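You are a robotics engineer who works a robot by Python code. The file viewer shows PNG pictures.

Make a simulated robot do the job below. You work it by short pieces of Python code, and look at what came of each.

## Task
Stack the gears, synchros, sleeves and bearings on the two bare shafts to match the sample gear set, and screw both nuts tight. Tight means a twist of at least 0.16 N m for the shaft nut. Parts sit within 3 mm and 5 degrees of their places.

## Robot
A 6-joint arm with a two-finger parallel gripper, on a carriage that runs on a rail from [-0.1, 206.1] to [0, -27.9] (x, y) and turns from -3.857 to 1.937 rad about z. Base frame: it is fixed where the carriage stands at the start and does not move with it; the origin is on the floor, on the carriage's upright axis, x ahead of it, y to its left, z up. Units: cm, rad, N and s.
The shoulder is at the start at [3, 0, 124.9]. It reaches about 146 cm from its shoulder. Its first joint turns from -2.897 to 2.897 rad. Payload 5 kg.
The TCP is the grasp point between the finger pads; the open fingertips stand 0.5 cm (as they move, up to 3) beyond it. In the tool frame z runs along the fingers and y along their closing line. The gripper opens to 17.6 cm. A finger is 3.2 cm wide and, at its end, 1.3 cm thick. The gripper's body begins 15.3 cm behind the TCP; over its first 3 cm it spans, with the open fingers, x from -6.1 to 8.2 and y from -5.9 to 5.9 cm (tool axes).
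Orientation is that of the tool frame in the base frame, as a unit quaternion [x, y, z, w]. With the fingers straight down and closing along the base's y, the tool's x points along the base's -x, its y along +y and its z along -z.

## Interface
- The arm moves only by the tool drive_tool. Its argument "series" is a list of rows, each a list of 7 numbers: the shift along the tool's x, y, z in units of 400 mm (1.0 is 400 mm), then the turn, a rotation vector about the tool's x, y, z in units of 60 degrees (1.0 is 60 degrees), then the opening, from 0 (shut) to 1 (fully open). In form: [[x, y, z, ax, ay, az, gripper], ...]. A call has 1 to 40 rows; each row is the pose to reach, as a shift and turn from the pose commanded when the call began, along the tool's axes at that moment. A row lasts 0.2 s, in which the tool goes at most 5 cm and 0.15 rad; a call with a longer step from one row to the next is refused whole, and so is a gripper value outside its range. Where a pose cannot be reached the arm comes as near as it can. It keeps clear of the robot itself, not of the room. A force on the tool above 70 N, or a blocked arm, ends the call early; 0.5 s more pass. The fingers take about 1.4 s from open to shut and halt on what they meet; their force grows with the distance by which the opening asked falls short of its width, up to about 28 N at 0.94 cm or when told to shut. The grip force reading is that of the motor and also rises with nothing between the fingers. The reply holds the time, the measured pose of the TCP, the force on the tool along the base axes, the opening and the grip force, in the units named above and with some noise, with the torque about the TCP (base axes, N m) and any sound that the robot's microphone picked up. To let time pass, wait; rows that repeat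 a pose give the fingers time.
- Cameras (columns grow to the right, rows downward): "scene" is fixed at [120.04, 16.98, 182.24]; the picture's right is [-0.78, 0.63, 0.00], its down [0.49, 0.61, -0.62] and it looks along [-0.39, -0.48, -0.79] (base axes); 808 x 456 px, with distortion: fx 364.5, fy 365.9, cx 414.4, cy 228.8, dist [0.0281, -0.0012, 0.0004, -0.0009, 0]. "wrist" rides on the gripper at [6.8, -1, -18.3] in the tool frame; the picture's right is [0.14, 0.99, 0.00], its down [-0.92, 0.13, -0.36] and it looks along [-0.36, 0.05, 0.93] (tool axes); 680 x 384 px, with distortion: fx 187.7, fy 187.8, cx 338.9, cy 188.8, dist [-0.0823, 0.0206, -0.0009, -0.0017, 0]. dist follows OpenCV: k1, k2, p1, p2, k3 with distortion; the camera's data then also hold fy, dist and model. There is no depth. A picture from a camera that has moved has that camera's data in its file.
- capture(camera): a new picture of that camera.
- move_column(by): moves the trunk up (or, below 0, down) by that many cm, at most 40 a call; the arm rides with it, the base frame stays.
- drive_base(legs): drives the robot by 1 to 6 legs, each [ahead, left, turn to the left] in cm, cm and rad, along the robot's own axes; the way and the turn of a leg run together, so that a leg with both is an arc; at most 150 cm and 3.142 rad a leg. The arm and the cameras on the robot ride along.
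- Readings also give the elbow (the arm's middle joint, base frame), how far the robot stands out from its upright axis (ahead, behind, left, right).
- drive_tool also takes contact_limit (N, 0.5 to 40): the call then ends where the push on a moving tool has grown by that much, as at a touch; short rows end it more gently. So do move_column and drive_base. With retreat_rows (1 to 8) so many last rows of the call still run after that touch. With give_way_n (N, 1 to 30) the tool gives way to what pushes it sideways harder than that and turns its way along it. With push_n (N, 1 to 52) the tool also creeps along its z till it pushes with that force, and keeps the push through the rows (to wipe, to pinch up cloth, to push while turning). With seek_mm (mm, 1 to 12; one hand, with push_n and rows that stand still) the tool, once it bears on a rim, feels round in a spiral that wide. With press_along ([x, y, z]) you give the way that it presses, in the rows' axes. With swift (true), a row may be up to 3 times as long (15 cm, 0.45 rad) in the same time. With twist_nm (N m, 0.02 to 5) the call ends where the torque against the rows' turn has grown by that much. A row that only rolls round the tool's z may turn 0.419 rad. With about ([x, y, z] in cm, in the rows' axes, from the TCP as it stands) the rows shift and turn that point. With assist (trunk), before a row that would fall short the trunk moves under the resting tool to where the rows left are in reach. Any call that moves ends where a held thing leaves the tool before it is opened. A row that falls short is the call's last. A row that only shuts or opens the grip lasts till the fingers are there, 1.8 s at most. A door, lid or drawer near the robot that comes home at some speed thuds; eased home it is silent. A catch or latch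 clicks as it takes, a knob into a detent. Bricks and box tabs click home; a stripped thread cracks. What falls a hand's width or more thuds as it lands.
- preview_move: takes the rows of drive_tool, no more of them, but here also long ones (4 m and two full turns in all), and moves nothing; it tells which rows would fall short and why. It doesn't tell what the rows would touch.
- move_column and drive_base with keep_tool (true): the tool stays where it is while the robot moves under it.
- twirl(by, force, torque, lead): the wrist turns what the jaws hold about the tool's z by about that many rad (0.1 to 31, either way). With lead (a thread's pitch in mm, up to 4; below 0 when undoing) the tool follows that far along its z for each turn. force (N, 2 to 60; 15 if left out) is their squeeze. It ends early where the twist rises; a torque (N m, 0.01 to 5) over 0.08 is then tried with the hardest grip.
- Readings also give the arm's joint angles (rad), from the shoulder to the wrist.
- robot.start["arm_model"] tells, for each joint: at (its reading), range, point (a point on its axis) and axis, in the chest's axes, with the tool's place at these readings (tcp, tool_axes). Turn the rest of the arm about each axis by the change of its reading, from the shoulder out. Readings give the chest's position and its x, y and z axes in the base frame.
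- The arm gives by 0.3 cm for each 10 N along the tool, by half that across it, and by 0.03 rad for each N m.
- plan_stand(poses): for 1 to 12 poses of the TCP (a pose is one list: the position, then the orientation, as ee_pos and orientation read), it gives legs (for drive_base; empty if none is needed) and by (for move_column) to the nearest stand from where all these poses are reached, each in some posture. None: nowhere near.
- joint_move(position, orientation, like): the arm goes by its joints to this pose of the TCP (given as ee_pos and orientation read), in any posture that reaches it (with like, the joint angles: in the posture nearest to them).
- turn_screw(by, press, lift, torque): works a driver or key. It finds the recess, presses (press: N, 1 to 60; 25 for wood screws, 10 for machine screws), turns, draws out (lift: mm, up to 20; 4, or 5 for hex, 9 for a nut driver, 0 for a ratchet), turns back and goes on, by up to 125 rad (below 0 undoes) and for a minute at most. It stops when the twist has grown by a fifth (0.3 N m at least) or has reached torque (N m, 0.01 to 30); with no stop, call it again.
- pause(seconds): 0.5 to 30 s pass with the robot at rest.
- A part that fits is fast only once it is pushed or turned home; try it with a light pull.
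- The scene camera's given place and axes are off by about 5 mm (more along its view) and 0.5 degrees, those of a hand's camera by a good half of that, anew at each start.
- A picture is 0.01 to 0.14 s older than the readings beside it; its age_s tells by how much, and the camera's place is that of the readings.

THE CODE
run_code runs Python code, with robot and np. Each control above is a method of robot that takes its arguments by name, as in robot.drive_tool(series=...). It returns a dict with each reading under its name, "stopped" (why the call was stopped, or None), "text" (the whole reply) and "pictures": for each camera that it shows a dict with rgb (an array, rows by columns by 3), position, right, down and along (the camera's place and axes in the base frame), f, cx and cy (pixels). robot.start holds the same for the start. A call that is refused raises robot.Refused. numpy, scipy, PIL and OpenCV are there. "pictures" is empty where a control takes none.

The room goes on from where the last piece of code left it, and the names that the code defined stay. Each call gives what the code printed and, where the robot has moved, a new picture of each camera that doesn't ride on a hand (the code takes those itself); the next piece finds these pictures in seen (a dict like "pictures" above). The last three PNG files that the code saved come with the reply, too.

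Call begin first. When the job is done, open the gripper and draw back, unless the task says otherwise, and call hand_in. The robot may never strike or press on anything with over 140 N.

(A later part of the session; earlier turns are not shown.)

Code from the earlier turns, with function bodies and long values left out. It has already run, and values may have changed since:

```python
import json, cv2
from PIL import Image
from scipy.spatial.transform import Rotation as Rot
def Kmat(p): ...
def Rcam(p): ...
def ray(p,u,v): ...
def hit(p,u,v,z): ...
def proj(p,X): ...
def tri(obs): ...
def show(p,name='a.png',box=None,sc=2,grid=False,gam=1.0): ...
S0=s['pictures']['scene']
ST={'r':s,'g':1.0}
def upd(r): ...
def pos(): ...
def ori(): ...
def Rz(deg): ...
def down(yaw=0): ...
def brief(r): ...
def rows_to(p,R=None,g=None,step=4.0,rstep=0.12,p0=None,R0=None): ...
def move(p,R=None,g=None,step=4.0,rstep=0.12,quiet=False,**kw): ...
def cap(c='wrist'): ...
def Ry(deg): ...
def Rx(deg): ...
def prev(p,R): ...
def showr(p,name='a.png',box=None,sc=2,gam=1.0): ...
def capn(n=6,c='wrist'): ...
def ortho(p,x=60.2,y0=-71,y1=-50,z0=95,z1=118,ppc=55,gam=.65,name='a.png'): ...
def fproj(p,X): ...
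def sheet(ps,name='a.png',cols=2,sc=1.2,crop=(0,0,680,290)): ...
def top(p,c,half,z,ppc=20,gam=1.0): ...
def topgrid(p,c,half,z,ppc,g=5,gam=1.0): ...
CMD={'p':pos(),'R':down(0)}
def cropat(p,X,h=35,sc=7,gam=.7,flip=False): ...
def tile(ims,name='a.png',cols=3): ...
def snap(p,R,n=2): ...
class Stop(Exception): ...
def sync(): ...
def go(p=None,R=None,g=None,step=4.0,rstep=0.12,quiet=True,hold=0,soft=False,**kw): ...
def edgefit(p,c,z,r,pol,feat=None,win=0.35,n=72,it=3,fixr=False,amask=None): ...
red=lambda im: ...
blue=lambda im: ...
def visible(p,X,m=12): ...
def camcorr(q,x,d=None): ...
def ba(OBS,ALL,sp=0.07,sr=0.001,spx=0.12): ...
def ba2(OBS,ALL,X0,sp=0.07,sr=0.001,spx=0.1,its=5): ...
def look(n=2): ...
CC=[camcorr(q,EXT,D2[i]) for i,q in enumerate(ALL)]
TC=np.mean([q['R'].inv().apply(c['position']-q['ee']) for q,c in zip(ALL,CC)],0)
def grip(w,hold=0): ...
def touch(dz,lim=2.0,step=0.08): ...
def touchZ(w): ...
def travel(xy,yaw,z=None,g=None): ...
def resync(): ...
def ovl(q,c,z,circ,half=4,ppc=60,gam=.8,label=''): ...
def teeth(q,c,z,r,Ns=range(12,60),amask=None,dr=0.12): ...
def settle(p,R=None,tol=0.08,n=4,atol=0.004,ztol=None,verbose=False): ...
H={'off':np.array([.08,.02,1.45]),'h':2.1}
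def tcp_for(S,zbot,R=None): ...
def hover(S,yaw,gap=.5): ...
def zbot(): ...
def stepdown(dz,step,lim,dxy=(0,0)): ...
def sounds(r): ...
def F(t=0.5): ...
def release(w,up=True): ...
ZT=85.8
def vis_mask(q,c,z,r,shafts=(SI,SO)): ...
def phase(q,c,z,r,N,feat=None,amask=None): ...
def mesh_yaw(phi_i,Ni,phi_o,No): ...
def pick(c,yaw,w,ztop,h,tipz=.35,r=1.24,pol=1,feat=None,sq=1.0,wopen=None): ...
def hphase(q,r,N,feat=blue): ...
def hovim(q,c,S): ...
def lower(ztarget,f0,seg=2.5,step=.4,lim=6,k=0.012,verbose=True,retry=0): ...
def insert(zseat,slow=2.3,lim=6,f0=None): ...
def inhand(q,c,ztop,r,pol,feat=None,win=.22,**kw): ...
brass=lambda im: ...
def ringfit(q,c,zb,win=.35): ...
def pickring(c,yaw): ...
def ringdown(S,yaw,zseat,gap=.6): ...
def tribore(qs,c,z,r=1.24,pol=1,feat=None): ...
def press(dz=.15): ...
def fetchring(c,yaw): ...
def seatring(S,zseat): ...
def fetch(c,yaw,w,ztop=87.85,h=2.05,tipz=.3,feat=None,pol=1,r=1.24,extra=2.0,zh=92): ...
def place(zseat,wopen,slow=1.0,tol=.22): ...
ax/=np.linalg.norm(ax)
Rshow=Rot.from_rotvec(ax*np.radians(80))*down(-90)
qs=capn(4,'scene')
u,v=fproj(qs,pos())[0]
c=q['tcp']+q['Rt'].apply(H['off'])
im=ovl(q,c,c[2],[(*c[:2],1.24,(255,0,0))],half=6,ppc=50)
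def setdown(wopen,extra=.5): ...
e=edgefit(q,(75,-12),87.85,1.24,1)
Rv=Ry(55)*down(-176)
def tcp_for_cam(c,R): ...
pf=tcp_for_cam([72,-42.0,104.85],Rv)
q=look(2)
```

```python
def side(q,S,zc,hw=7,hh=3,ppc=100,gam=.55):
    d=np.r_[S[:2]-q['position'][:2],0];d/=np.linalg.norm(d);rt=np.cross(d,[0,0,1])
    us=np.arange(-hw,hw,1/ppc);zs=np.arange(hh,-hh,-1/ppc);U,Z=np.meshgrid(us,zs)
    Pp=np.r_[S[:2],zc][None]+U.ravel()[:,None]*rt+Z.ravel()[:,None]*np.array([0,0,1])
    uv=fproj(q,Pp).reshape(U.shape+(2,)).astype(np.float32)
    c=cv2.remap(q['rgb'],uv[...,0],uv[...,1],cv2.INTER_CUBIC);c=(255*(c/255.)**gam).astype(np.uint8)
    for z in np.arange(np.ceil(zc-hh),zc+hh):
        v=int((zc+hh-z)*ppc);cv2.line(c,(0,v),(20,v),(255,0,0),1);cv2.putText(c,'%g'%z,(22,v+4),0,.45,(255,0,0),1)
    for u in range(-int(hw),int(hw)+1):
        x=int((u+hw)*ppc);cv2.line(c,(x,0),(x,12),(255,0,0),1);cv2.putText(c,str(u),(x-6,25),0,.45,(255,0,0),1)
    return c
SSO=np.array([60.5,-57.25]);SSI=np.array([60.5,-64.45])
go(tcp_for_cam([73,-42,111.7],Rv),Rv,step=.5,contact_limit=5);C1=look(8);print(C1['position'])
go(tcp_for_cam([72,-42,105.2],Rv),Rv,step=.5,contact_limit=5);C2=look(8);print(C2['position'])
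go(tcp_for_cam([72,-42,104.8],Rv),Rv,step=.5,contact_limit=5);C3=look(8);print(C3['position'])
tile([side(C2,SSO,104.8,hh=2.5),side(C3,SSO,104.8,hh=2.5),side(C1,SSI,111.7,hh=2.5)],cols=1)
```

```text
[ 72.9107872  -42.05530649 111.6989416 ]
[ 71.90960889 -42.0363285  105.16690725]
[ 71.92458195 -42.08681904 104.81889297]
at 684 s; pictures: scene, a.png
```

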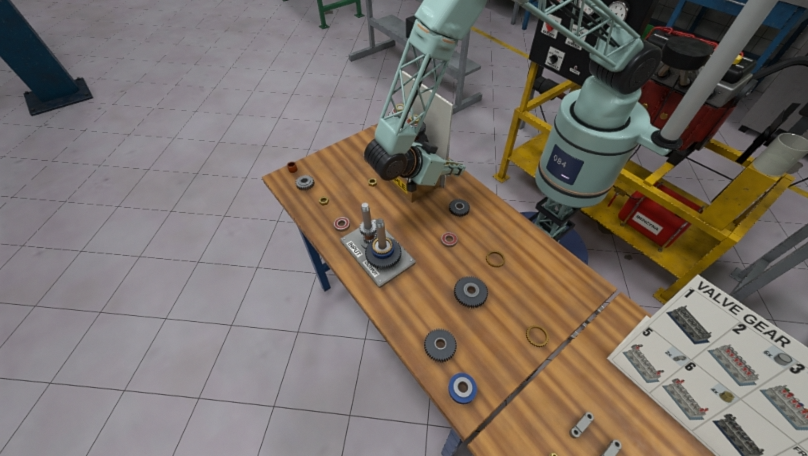

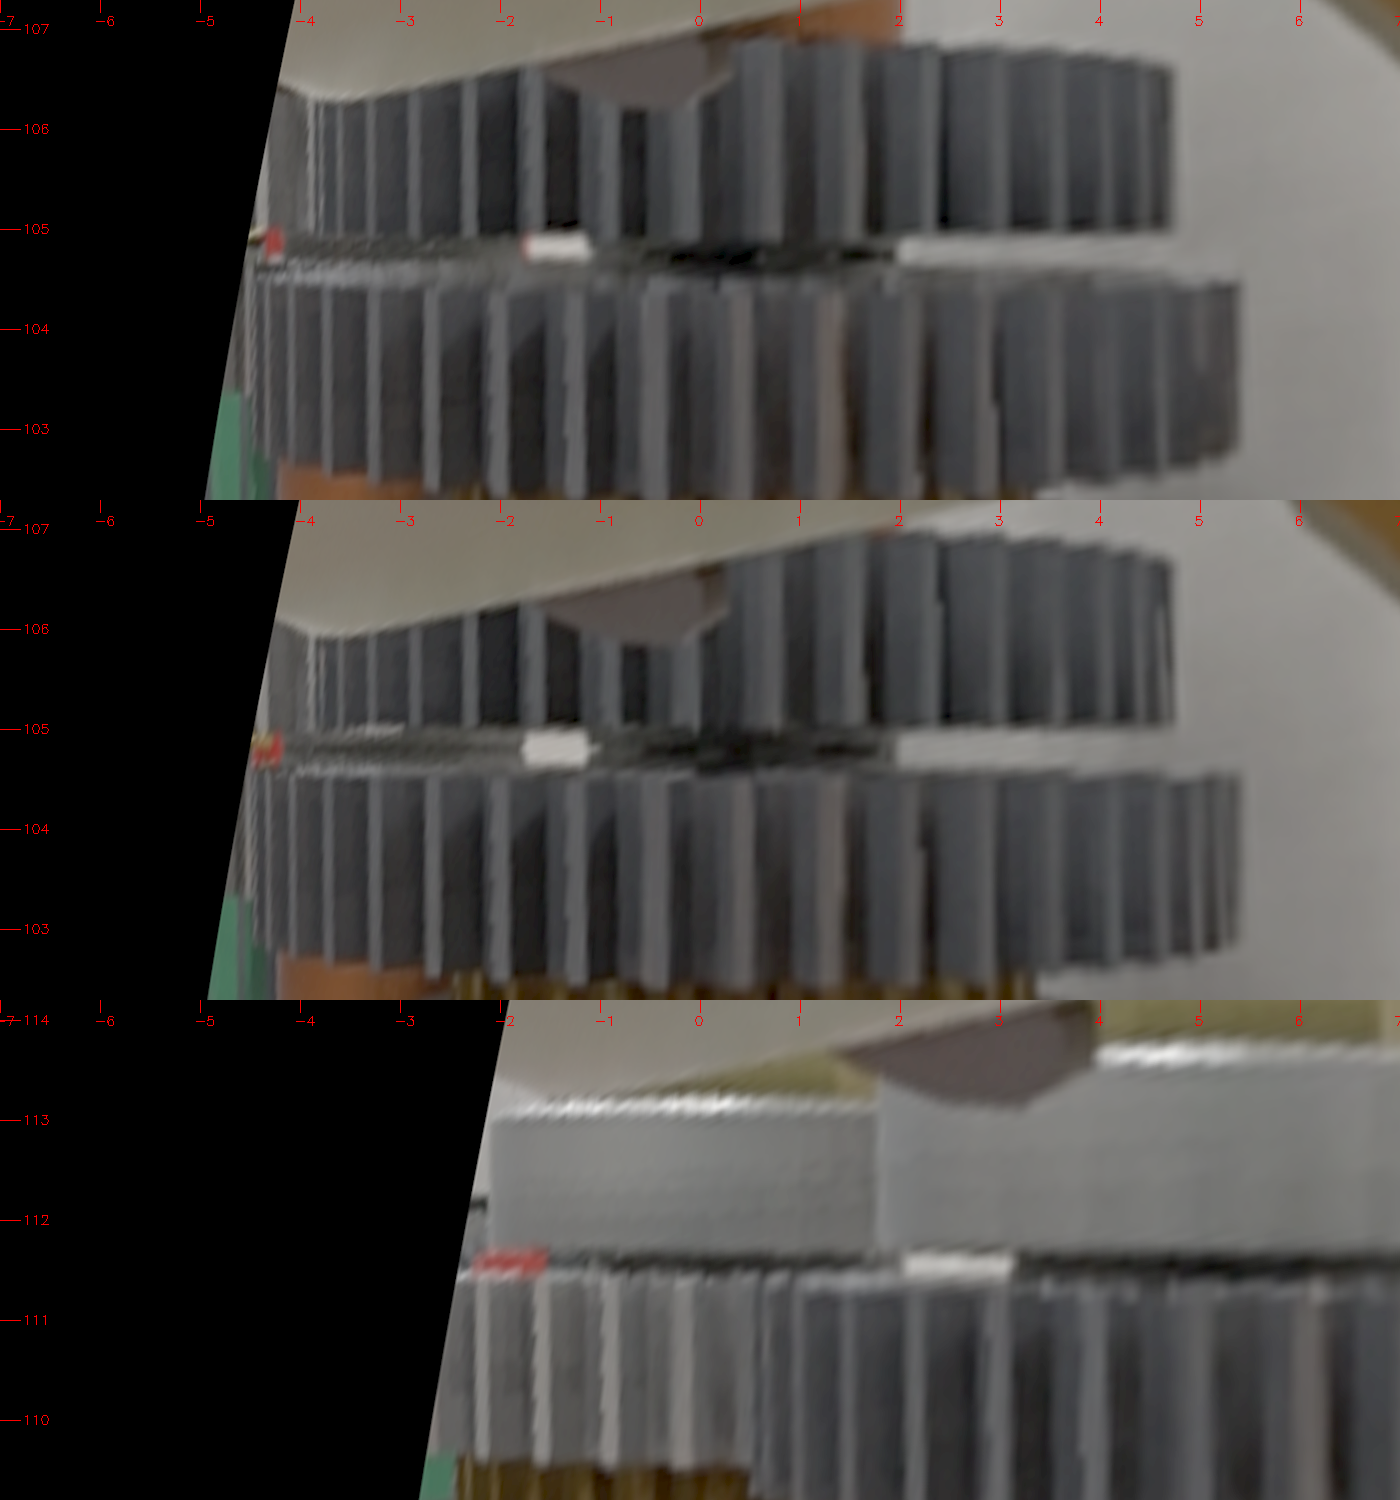

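```python
go(tcp_for_cam([76,-42.5,101.4],Rv),Rv,step=.5,contact_limit=5);C4=look(8);print(C4['position'])
go(tcp_for_cam([76,-42.5,108.2],Rv),Rv,step=.5,contact_limit=5);C5=look(8);print(C5['position'])
go(tcp_for_cam([78,-43,111.6],Rv),Rv,step=.5,contact_limit=5);C6=look(8);print(C6['position'])
tile([side(C4,SSO,101.4,hh=2.5),side(C5,SSI,108.2,hh=2.5),side(C6,SSI,111.7,hh=2.5)],cols=1)
```

```text
[ 75.951176   -42.59498502 101.29330831]
[ 75.94795094 -42.62126282 108.13938937]
[ 77.9003835  -43.12980209 111.57611846]
at 694 s; pictures: scene, a.png
```

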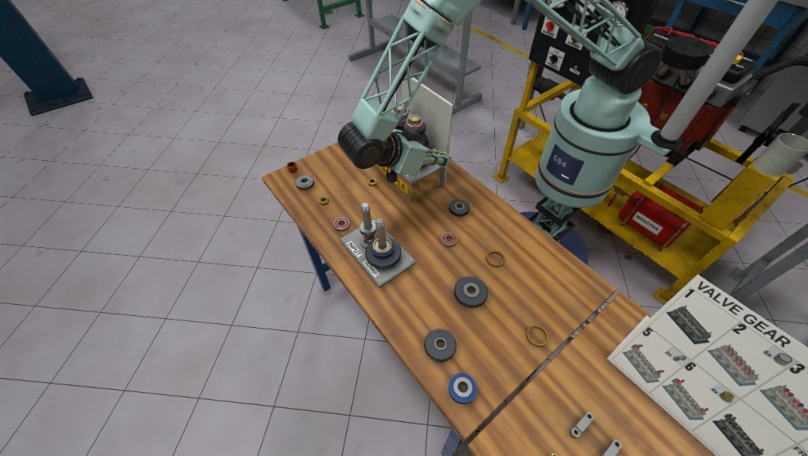

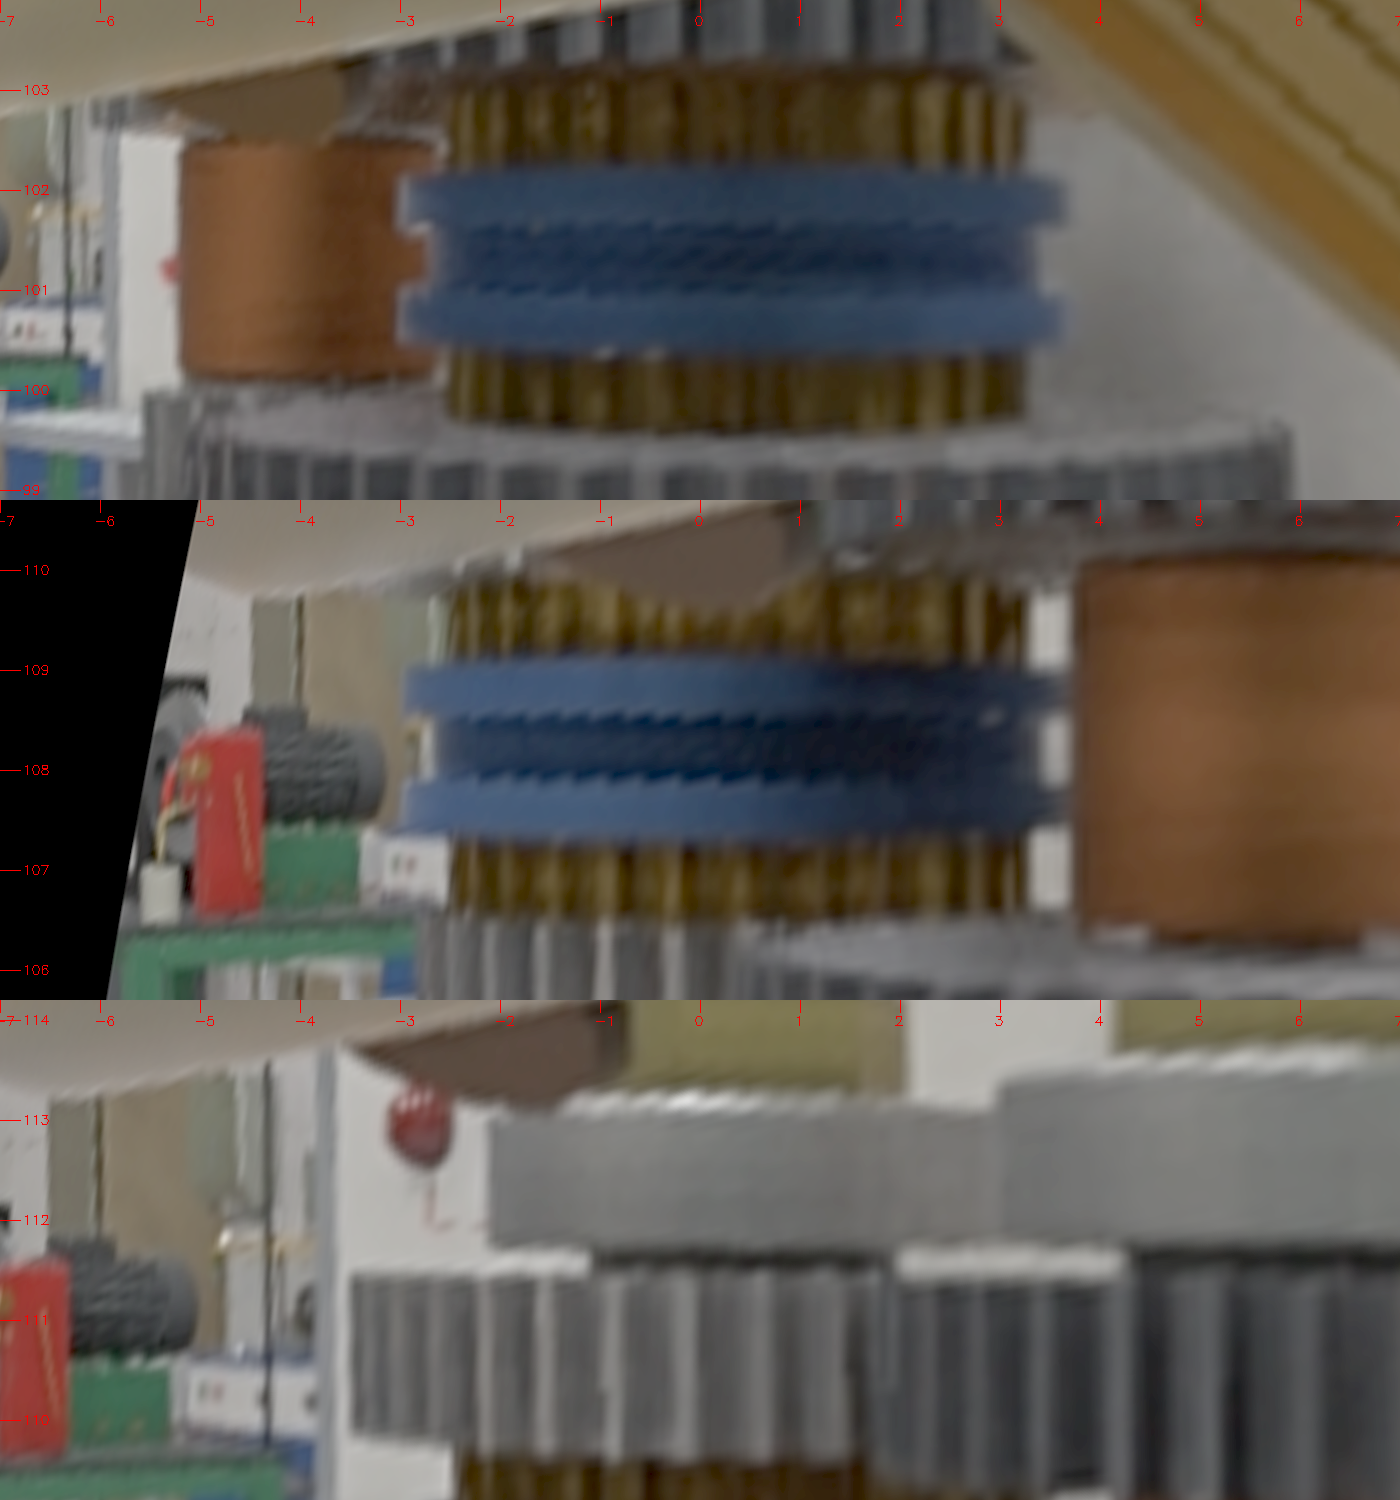

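```python
RH=0.8
go([68,-43,120],Rv,step=2);go([76,-43,125],down(-176),step=2,rstep=.08);go([76,-30,120],down(-90))
sync();go([75,-12,110],down(-90),g=11.4/17.6)
print('tent',tri([(S0,609,357),(CC[9],515.5,92)]),hit(S0,609,357,86),[hit(S0,697,275,z).round(1) for z in (100,105,110,115)])
def Rf(th,yaw=-90): return Rx(th)*down(yaw)
def Eext(w): return touchZ(w)-ZT
def flat_off(th,w,clear=.15,hc=1.0):
    """gear centre in the tool frame for a flat gear gripped at tilt th"""
    s_,c_=np.sin(np.radians(abs(th))),np.cos(np.radians(th));sg=np.sign(th)
    up=hc-clear   # centre stands this far above the pad's lowest corner
    return np.array([sg*(-1.6+up*s_)+sg*.25*c_,0,Eext(w)-up*c_+.25*s_*0])
for th in (38,-38): print(flat_off(th,9.2))
G=np.array([75.03,-12.2,86.8])
def tcp_g(G,R,off): return np.array(G)-R.apply(off)
o1=flat_off(38,9.2)
for th,Gc in ((38,G),(-52,[75,-7,90.5]),(52,[75,-7,90.5]),(-38,[75,-7,86.8])):
    print(th,robot.preview_move(series=rows_to(tcp_g(Gc,Rf(th),o1),Rf(th),None,3,.08,CMD['p'],CMD['R']))['text'])
q=look();show(q,'a.png',sc=2,grid=50)
```

```text
tent (array([60.77049279, 22.5774095 , 87.60804462]), [array([-1.1,  0.4]), array([ 2.5, -1.9])]) [59.44450177 22.78610406 86.        ] [array([ 32. ,  23.8, 100. ]), array([ 37.4,  23.4, 105. ]), array([ 42.7,  23. , 110. ]), array([ 48.1,  22.6, 115. ])]
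[-0.87968506  0.          2.23081304]
[0.87968506 0.         2.23081304]
38 every row is in reach
-52 every row is in reach
52 every row is in reach
-38 every row is in reach
at 705 s; pictures: scene, a.png
```

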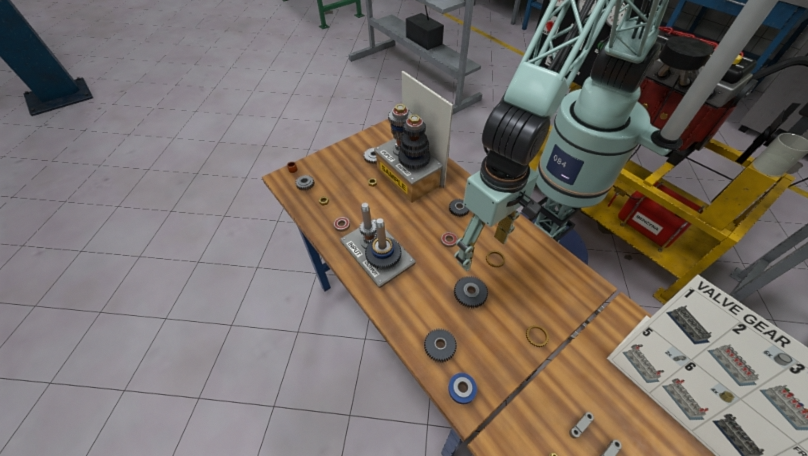

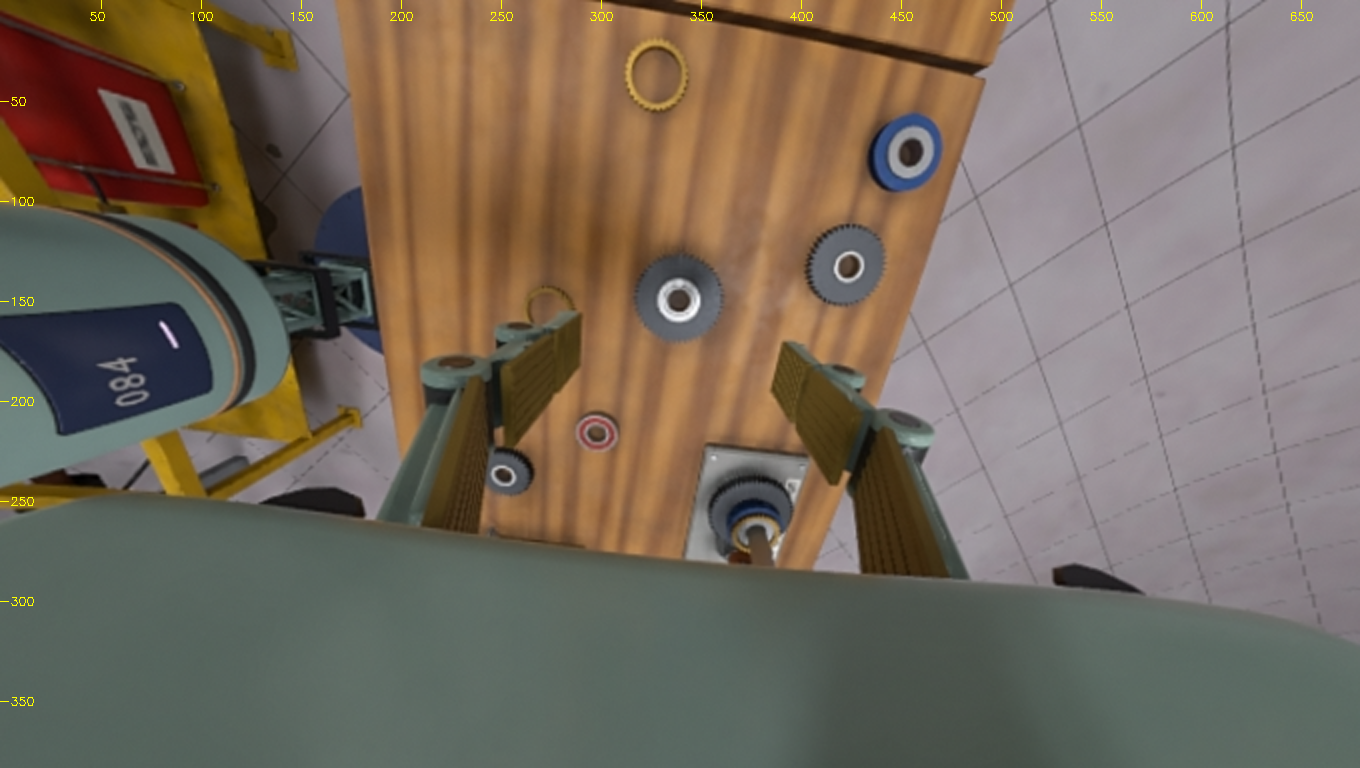

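```python
def tilt_grab(G,th,w,yaw=-90):
    R=Rf(th,yaw);o=np.array([-.95*np.sign(th)*(1 if yaw<0 else -1),0,Eext(w)-.6]);p=tcp_g(G,R,o)
    grip(w+1.5)
    go(p+[0,0,8],R,step=2,rstep=.07);settle(p+[0,0,3],R,n=2,atol=.006)
    go(p+[0,0,.6],R,step=.4,contact_limit=5);q=settle(p+[0,0,.6],R,n=2,atol=.006)
    r=touch(1.5,2.5,.06);q=look(2);dz=q['tcp'][2]-p[2];print('touch',r['stopped'] is not None,'rel z %.2f'%dz)
    assert r['stopped'] and -.8<dz<.25
    p[2]=q['tcp'][2]+.14+(Eext(w)-Eext(w+1.5))*np.cos(np.radians(th))
    q=settle(p,R,n=2,atol=.006,tol=.1,ztol=.08)
    return q,R
q,R=tilt_grab(G,38,9.2);print(q['Rt'].inv().apply(G-q['tcp']))
show(q,'a.png',box=(200,80,480,280),sc=4,gam=.7)
qs=capn(3,'scene');u,v=fproj(qs,pos())[0];show(qs,'b.png',box=(u-70,v-90,u+70,v+40),sc=6,gam=.7)
```

```text
touch True rel z -0.31
[-0.92625448 -0.00160794  2.27815418]
at 720 s; pictures: scene, a.png, b.png
```

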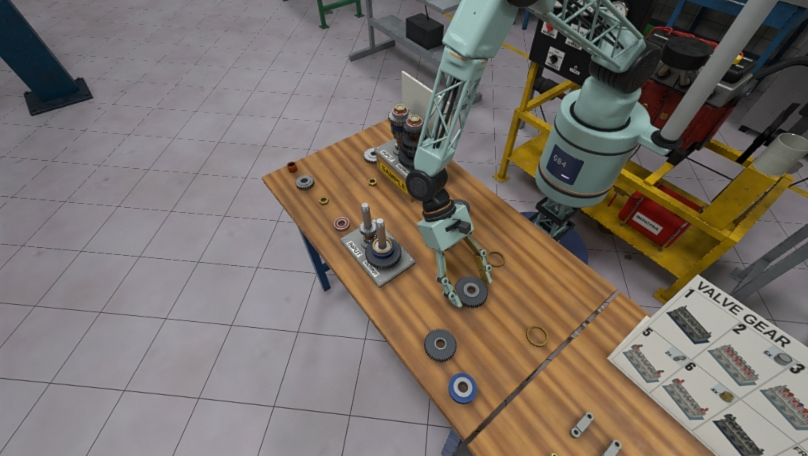

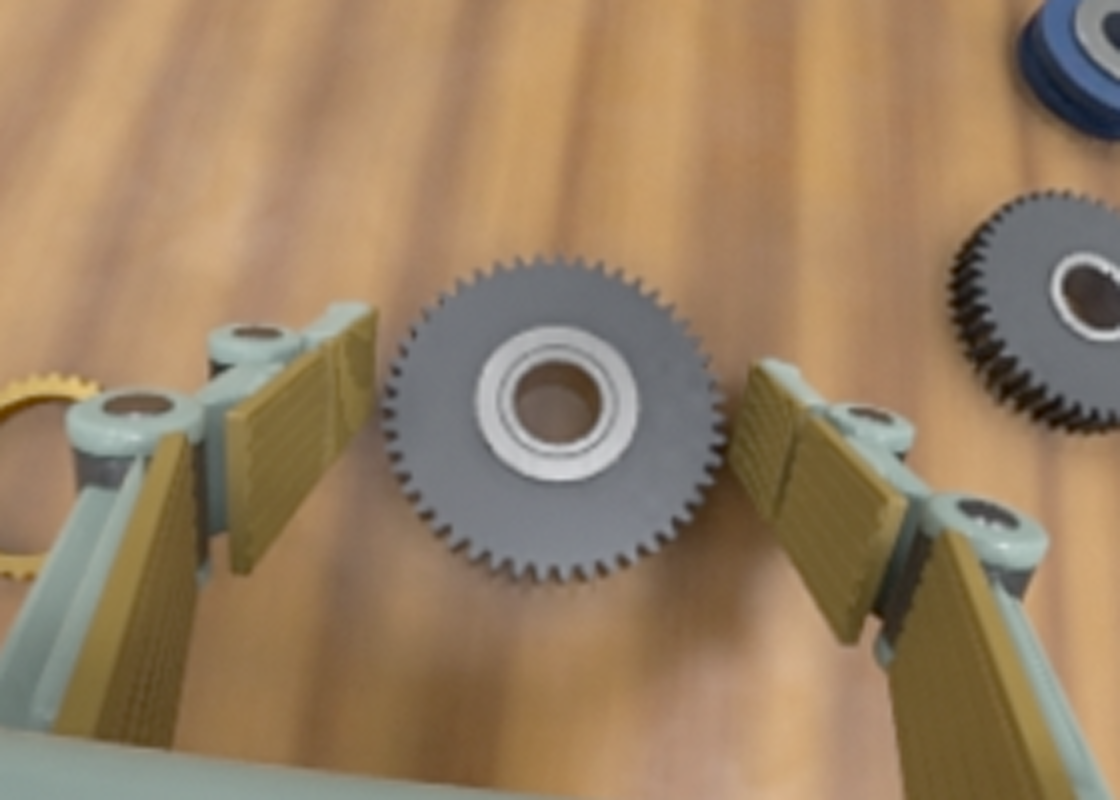

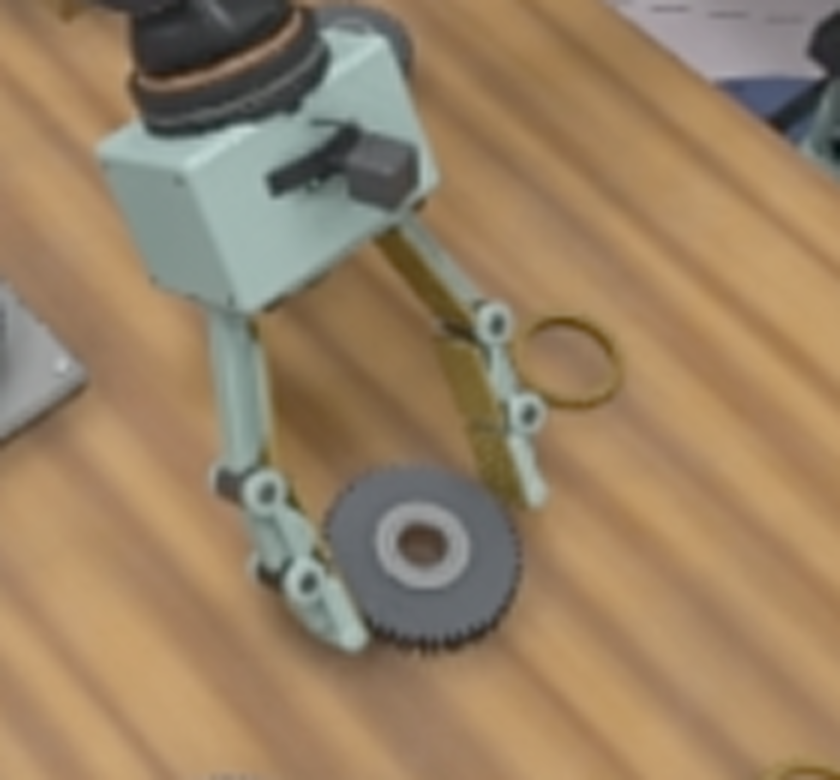

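```python
def path(poses,**kw):
    p0,R0=CMD['p'],CMD['R']
    rows=[list(map(float,np.r_[R0.inv().apply(p-p0)/40,(R0.inv()*R).as_rotvec()/(np.pi/3),ST['g']])) for p,R in poses]
    r=upd(robot.drive_tool(series=rows,**kw));CMD['p'],CMD['R']=np.array(poses[-1][0]),poses[-1][1]
    e=np.linalg.norm(pos()-CMD['p']);ea=(ori()*CMD['R'].inv()).magnitude()
    if r['stopped'] or e>.7 or ea>.025:
        print('!!',e,ea,r['text']);CMD['p']=pos();CMD['R']=ori();raise Stop()
    return r
def about(G1,R1,off,rstep=.06,step=1.0,**kw):
    R0=CMD['R'];G0=CMD['p']+R0.apply(off);rv=(R1*R0.inv()).as_rotvec();G1=np.array(G1,float)
    n=int(max(1,np.ceil(np.linalg.norm(rv)/rstep),np.ceil(np.linalg.norm(G1-G0)/step)));assert n<=40
    ps=[]
    for k in range(1,n+1):
        R=Rot.from_rotvec(rv*k/n)*R0;ps.append((G0+(G1-G0)*k/n-R.apply(off),R))
    return path(ps,**kw)
f0=F()[0];grip(9.6);r=grip(8.0,2);brief(r);print(F())
q=look(3);e=edgefit(q,G,87.85,1.24,1);print(e);Gc=np.r_[e[:2],86.83];og=q['Rt'].inv().apply(Gc-q['tcp']);print(og)
ims=[ovl(q,e,87.85,[(*e[:3],(255,0,0)),(*e[:2],4.9,(255,0,0))],half=6,ppc=50)]
go(CMD['p']+[0,0,1.5],step=.3);f,t=F(1);print(f-f0,t,ST['r']['gripper_width'])
q=look(3);c=q['tcp']+q['Rt'].apply(og)+[0,0,1.02]
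ims.append(ovl(q,c,c[2],[(*c[:2],1.24,(255,0,0)),(*c[:2],4.9,(255,0,0))],half=6,ppc=50));tile(ims,cols=2);qflat=q
```

```text
t 721.9 p [75.08, -12.86, 89.15] F [-1.2, 0.4, 1.0] T [-0.01, 0.09, 0.03] w 9.22 gf 27.8 stop None 
(array([-1.51,  0.03,  0.49]), array([-0.04,  0.16, -0.03]))
[ 75.03824188 -12.00685154   1.26319235   0.00913945   1.        ]
[-0.75299977  0.0436881   2.3734917 ]
[-0.51 -0.49 -8.16] [-0.09  0.02  0.  ] 9.22
at 726 s; pictures: scene, a.png
```

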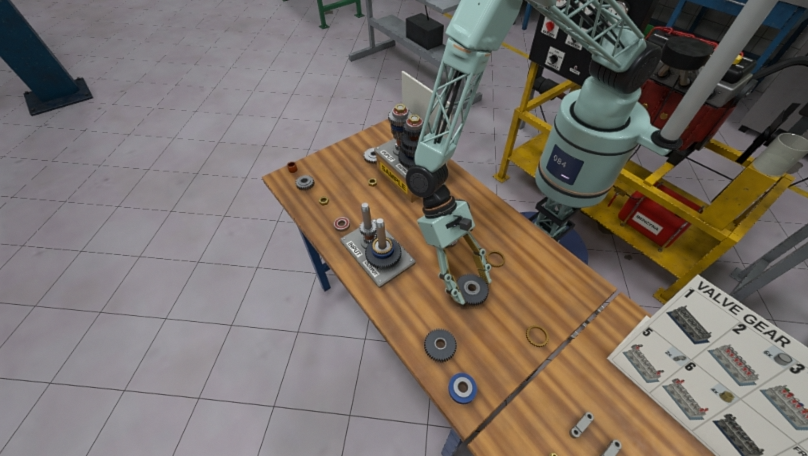

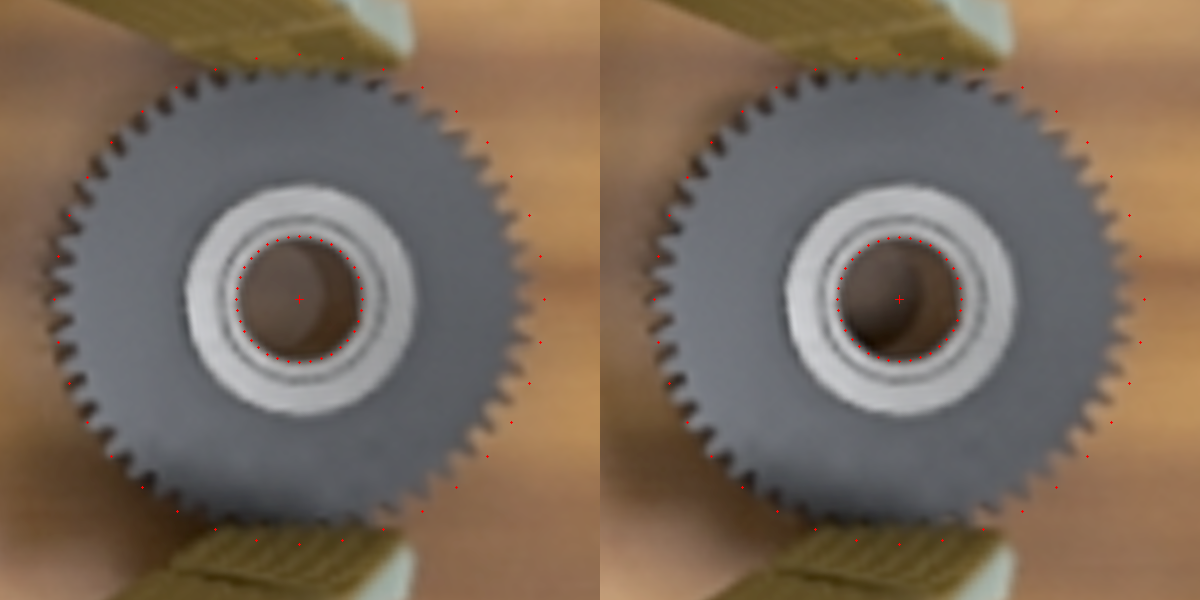

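```python
def gpos(q,off): return q['tcp']+q['Rt'].apply(off)
about([75,-7,92.0],Rf(38),og,step=.6)
about([75,-7,92.0],Rf(-52),og,rstep=.05)
q=settle(tcp_g([75,-7,91.3],Rf(-52),og),Rf(-52),n=4,atol=.004,tol=.15,verbose=True)
print('change in hand',np.abs(q['rgb'][150:230,300:380].astype(float)-qflat['rgb'][150:230,300:380]).mean())
f0=F(1)[0];r=touch(1.5,3,.06);q2=look(2);print(r['stopped'],gpos(q2,og),F()[0]-f0)
tile([cv2.resize(x['rgb'][110:270,240:440],None,fx=3,fy=3,interpolation=cv2.INTER_CUBIC) for x in (qflat,q2)],cols=2)
qs=capn(3,'scene');u,v=fproj(qs,pos())[0];show(qs,'b.png',box=(u-50,v-70,u+110,v+60),sc=6,gam=.7)
```

```text
settle [-0.01 -0.01 -0.02] [-0.0045 -0.0016 -0.0004]
  settle [-0.01 -0.01 -0.01] [-0.0042 -0.0015 -0.0005]
  settle [-0.07  0.04  0.02] [ 0.0025 -0.0005  0.0016]
change in hand 49.74885416666667
stopped in row 18: the force on the tool changed by as much as was asked; the commanded pose now lies on the row's line, as far along as the tool got [75.10499158 -7.06077594 90.57358265] [ 0.95 -0.17  3.62]
at 745 s; pictures: scene, a.png, b.png
```

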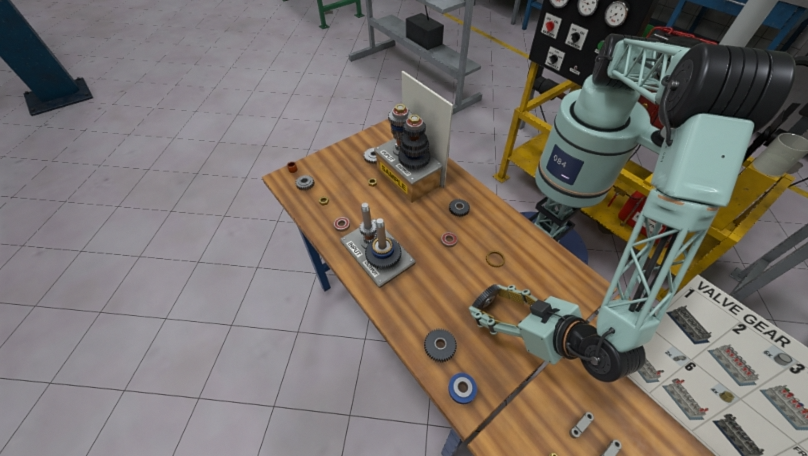

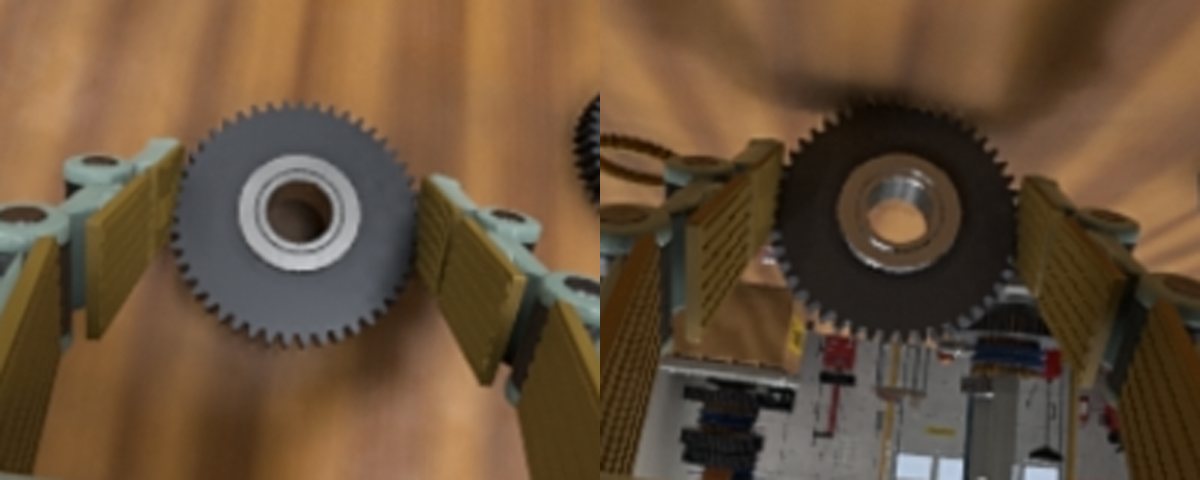

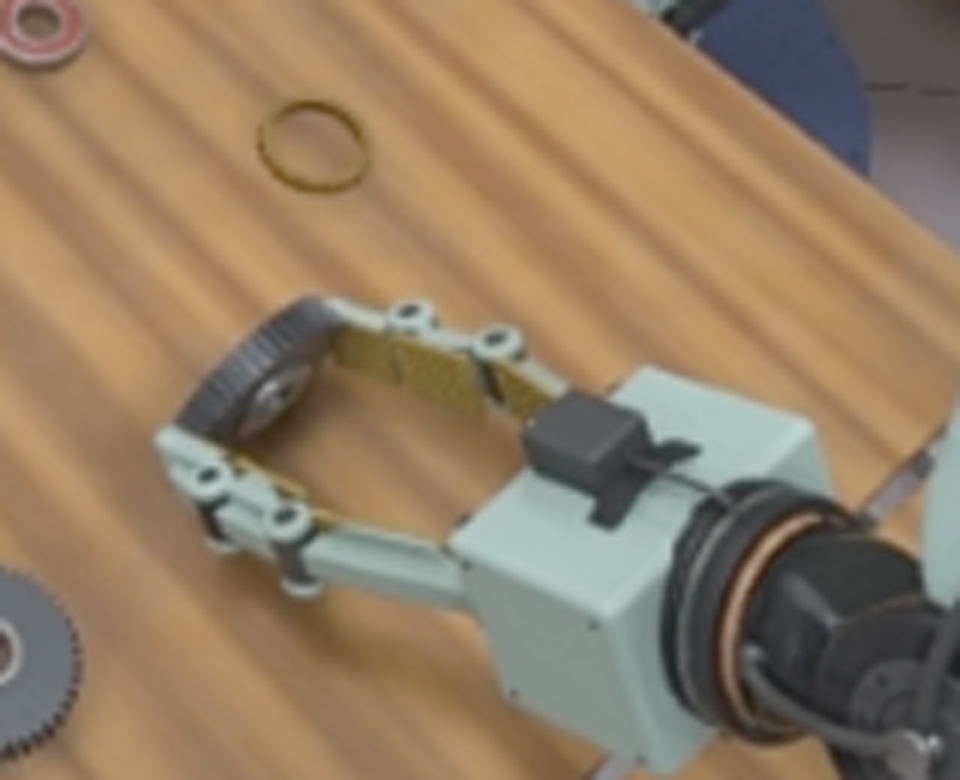

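```python
def unload(f0,wt):
    for i in range(5):
        f,t=F();d=(f-f0);print(' dF',d.round(1),t)
        if abs(d[2]-wt)<1.8 and np.abs(d[:2]).max()<1.5: break
        go(CMD['p']+[np.clip(d[0]*.015,-.1,.1),np.clip(d[1]*.015,-.1,.1),np.clip((d[2]-wt)*.028,-.12,.12)])
unload(f0,8.2)
q2=look(2);Gs=gpos(q2,og);print(Gs)
grip(8.9);grip(9.5);r=grip(10.2,2);brief(r);F(2)
q3=look(2);print(gpos(q3,og))
tile([cv2.resize(x['rgb'][110:270,240:440],None,fx=3,fy=3,interpolation=cv2.INTER_CUBIC) for x in (q2,q3)],cols=2)
```

```text
dF [ 0.8 -0.1  3.2] [ 0.11 -0.03  0.03]
 dF [ 0.3 -0.1  7. ] [0.03 0.05 0.  ]
[75.05720485 -7.15446746 90.46290781]
t 750.0 p [75.07, -4.8, 91.41] F [-0.4, 0.5, 0.1] T [0.0, -0.02, 0.03] w 10.16 gf 0.1 stop None 
[75.10283517 -7.15567792 90.50174703]
at 752 s; pictures: scene, a.png
```

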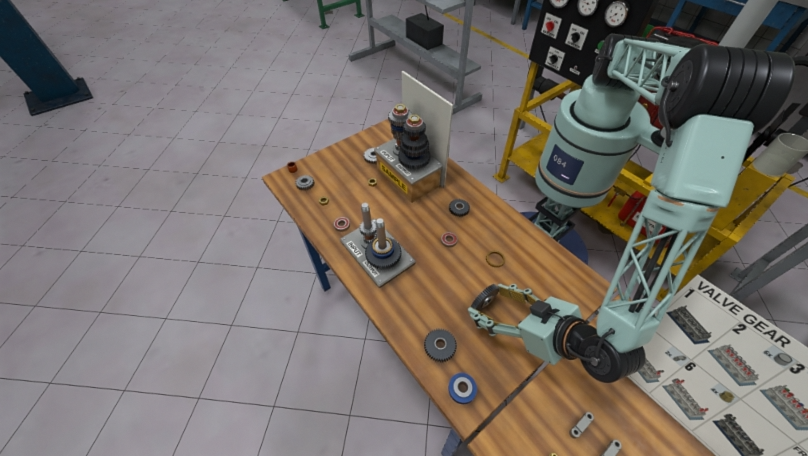

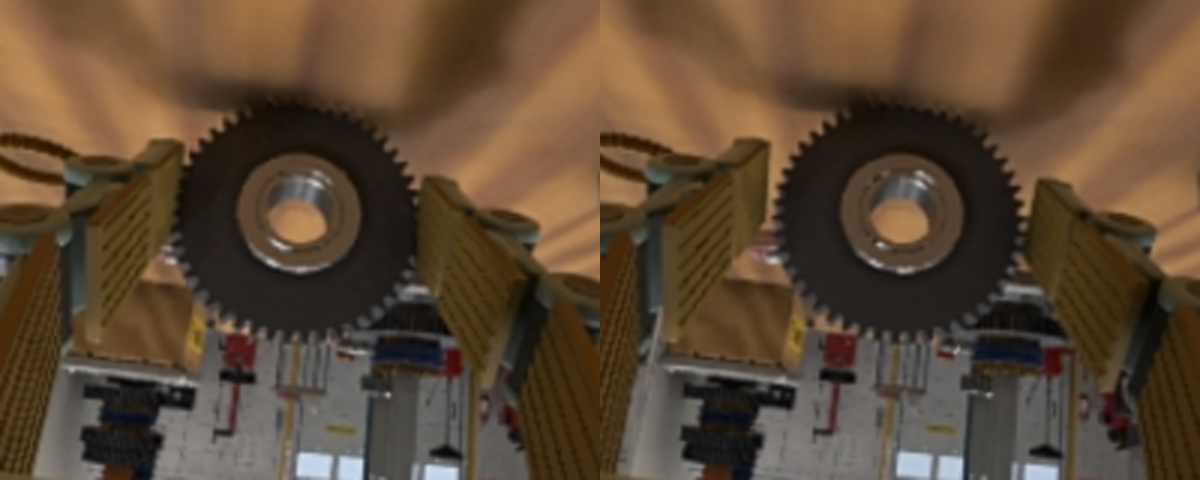

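```python
F(3);q4=look(2)
def shift(a,b,box=(315,160,365,205)):
    A=a['rgb'][box[1]:box[3],box[0]:box[2]].mean(2).astype(np.float32);B=b['rgb'][box[1]:box[3],box[0]:box[2]].mean(2).astype(np.float32)
    return np.round(cv2.phaseCorrelate(A,B,cv2.createHanningWindow(A.shape[::-1],cv2.CV_32F))[0],2)
print(shift(q2,q3),shift(q3,q4))
Gs=np.array([Gs[0]+shift(q2,q4)[0]*.11,Gs[1],Gs[2]]);print(Gs)
grip(10.9,1)
om=np.array([0,0,1.3])
# re-base the tracked pose on the measured one
CMD['p']=q4['tcp'].copy()
go(tcp_g(Gs,Rf(-52),om),step=.2)
about(Gs,Rf(0),om,rstep=.035)
q=look(2);print(gpos(q,om)-Gs,F());im0=cv2.resize(q['rgb'][110:270,240:440],None,fx=3,fy=3,interpolation=cv2.INTER_CUBIC)
CMD['p']=CMD['p']+(gpos(q,om)-Gs)*.8
about(Gs,Rf(52),om,rstep=.035)
q=look(2);print(gpos(q,om)-Gs,F())
tile([im0,cv2.resize(q['rgb'][110:270,240:440],None,fx=3,fy=3,interpolation=cv2.INTER_CUBIC)],cols=2)
```

```text
[1.04 0.67] [0.04 0.52]
[75.17270485 -7.15446746 90.46290781]
[-0.01374791  0.01251713 -0.07507967] (array([-0.24,  0.02,  0.05]), array([-0.02,  0.01,  0.  ]))
[-0.08365248  0.10765717 -0.03768804] (array([ 0.23,  0.4 , -0.41]), array([ 0.01,  0.01, -0.02]))
at 772 s; pictures: scene, a.png
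```

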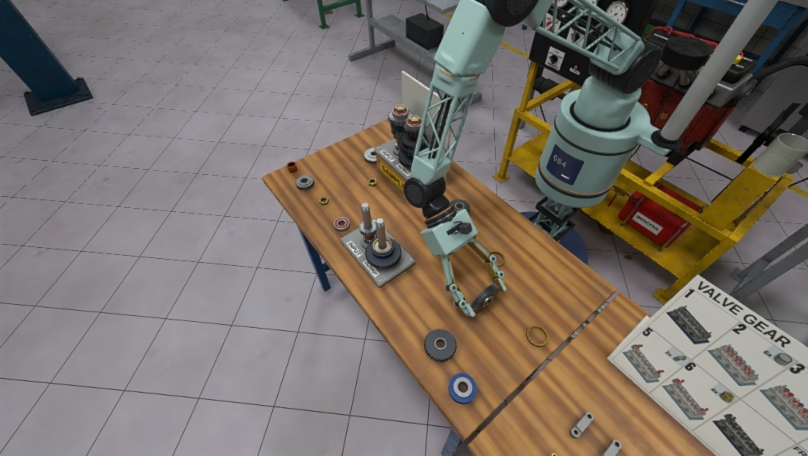

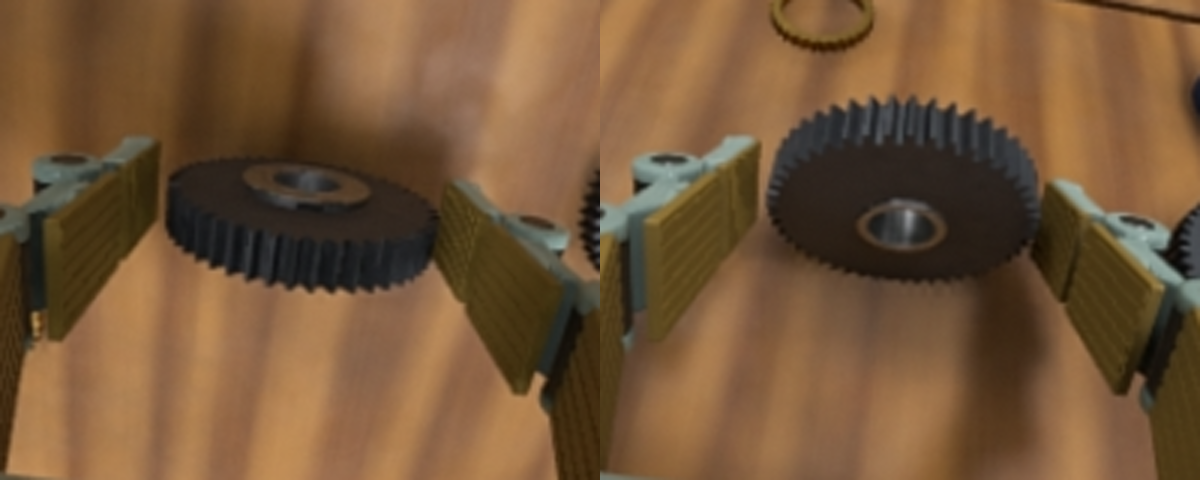

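```python
def vertview(q,G,yface,circ,half=6,ppc=50,gam=.6):
    us=np.arange(-half,half,1/ppc)+.5/ppc;U,Z=np.meshgrid(us,-us)
    Pp=np.c_[G[0]+U.ravel(),np.full(U.size,yface),G[2]+Z.ravel()]
    uv=fproj(q,Pp).reshape(U.shape+(2,)).astype(np.float32)
    c=cv2.remap(q['rgb'],uv[...,0],uv[...,1],cv2.INTER_CUBIC);c=(255*(c/255.)**gam).astype(np.uint8)
    for r in circ:
        for t in np.arange(0,2*np.pi,np.pi/18): cv2.circle(c,(int((half+r*np.cos(t))*ppc),int((half+r*np.sin(t))*ppc)),1,(255,0,0),-1)
    return c
o2=np.array([.9,0.03,Eext(9.2)-.62])
q=settle(tcp_g(Gs,Rf(52),o2),Rf(52),n=3,tol=.08,atol=.005)
Image.fromarray(vertview(q,Gs,Gs[1]-1.0,(1.22,1.55,4.9),ppc=70)).save('a.png');print(gpos(q,o2)-Gs)
```

```text
[ 0.09887033  0.00340616 -0.04853535]
at 776 s; pictures: scene, a.png
```

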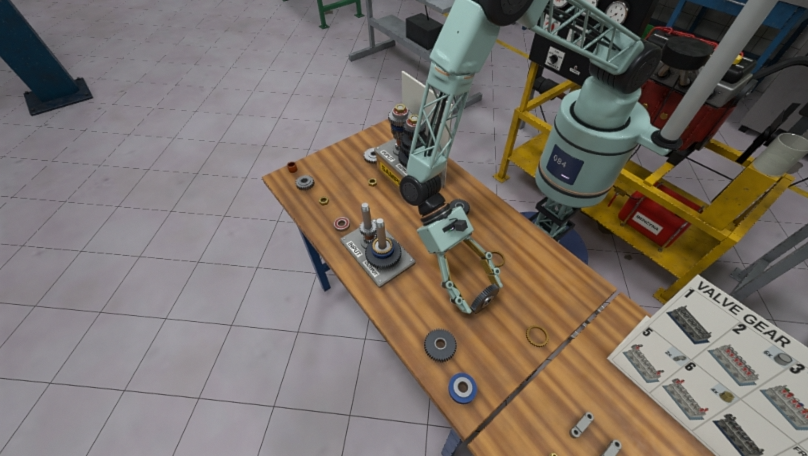

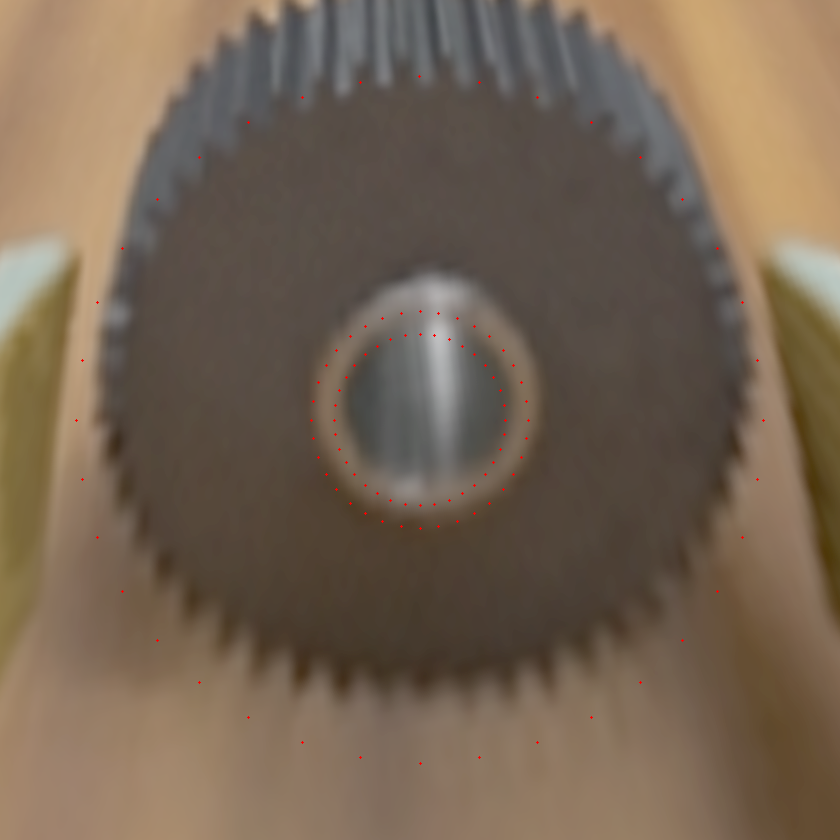

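```python
f0=F()[0];grip(10.0);grip(9.6);r=grip(8.0,2);brief(r);print(F()[0]-f0)
q=look(2);og=q['Rt'].inv().apply(Gs+[.1,0,0]-q['tcp']);print(og);qst=q
go(CMD['p']+[0,0,.8],step=.2);f,t=F(1);print(f-f0,t,ST['r']['gripper_width'])
assert f[2]-f0[2]<-6
about([75,-7,92.0],Rf(52),og,step=.4)
about([75,-7,92.0],Rf(-38),og,rstep=.05)
about([75,-9,88.0],Rf(-38),og,step=.5)
q=settle(tcp_g([75,-9,87.7],Rf(-38),og),Rf(-38),n=3,atol=.005,tol=.15)
c=gpos(q,og);e=edgefit(q,c,c[2]+1,1.24,1);print(c,e)
tile([cv2.resize(x['rgb'][110:270,240:440],None,fx=3,fy=3,interpolation=cv2.INTER_CUBIC) for x in (qst,q)],cols=2)
```

```text
t 778.7 p [75.34, -9.54, 91.12] F [-0.1, -0.4, 0.1] T [-0.03, -0.01, -0.02] w 9.15 gf 27.9 stop None 
[-0.16  0.2   0.84]
[0.93605434 0.03272939 2.25672754]
[ 0.53 -0.23 -7.71] [-0.2  -0.06 -0.01] 9.15
[75.03616545 -8.91804298 87.72434483] [75.04318347 -8.67599094  1.20110832  0.02704427  0.98611111]
at 797 s; pictures: scene, a.png
```

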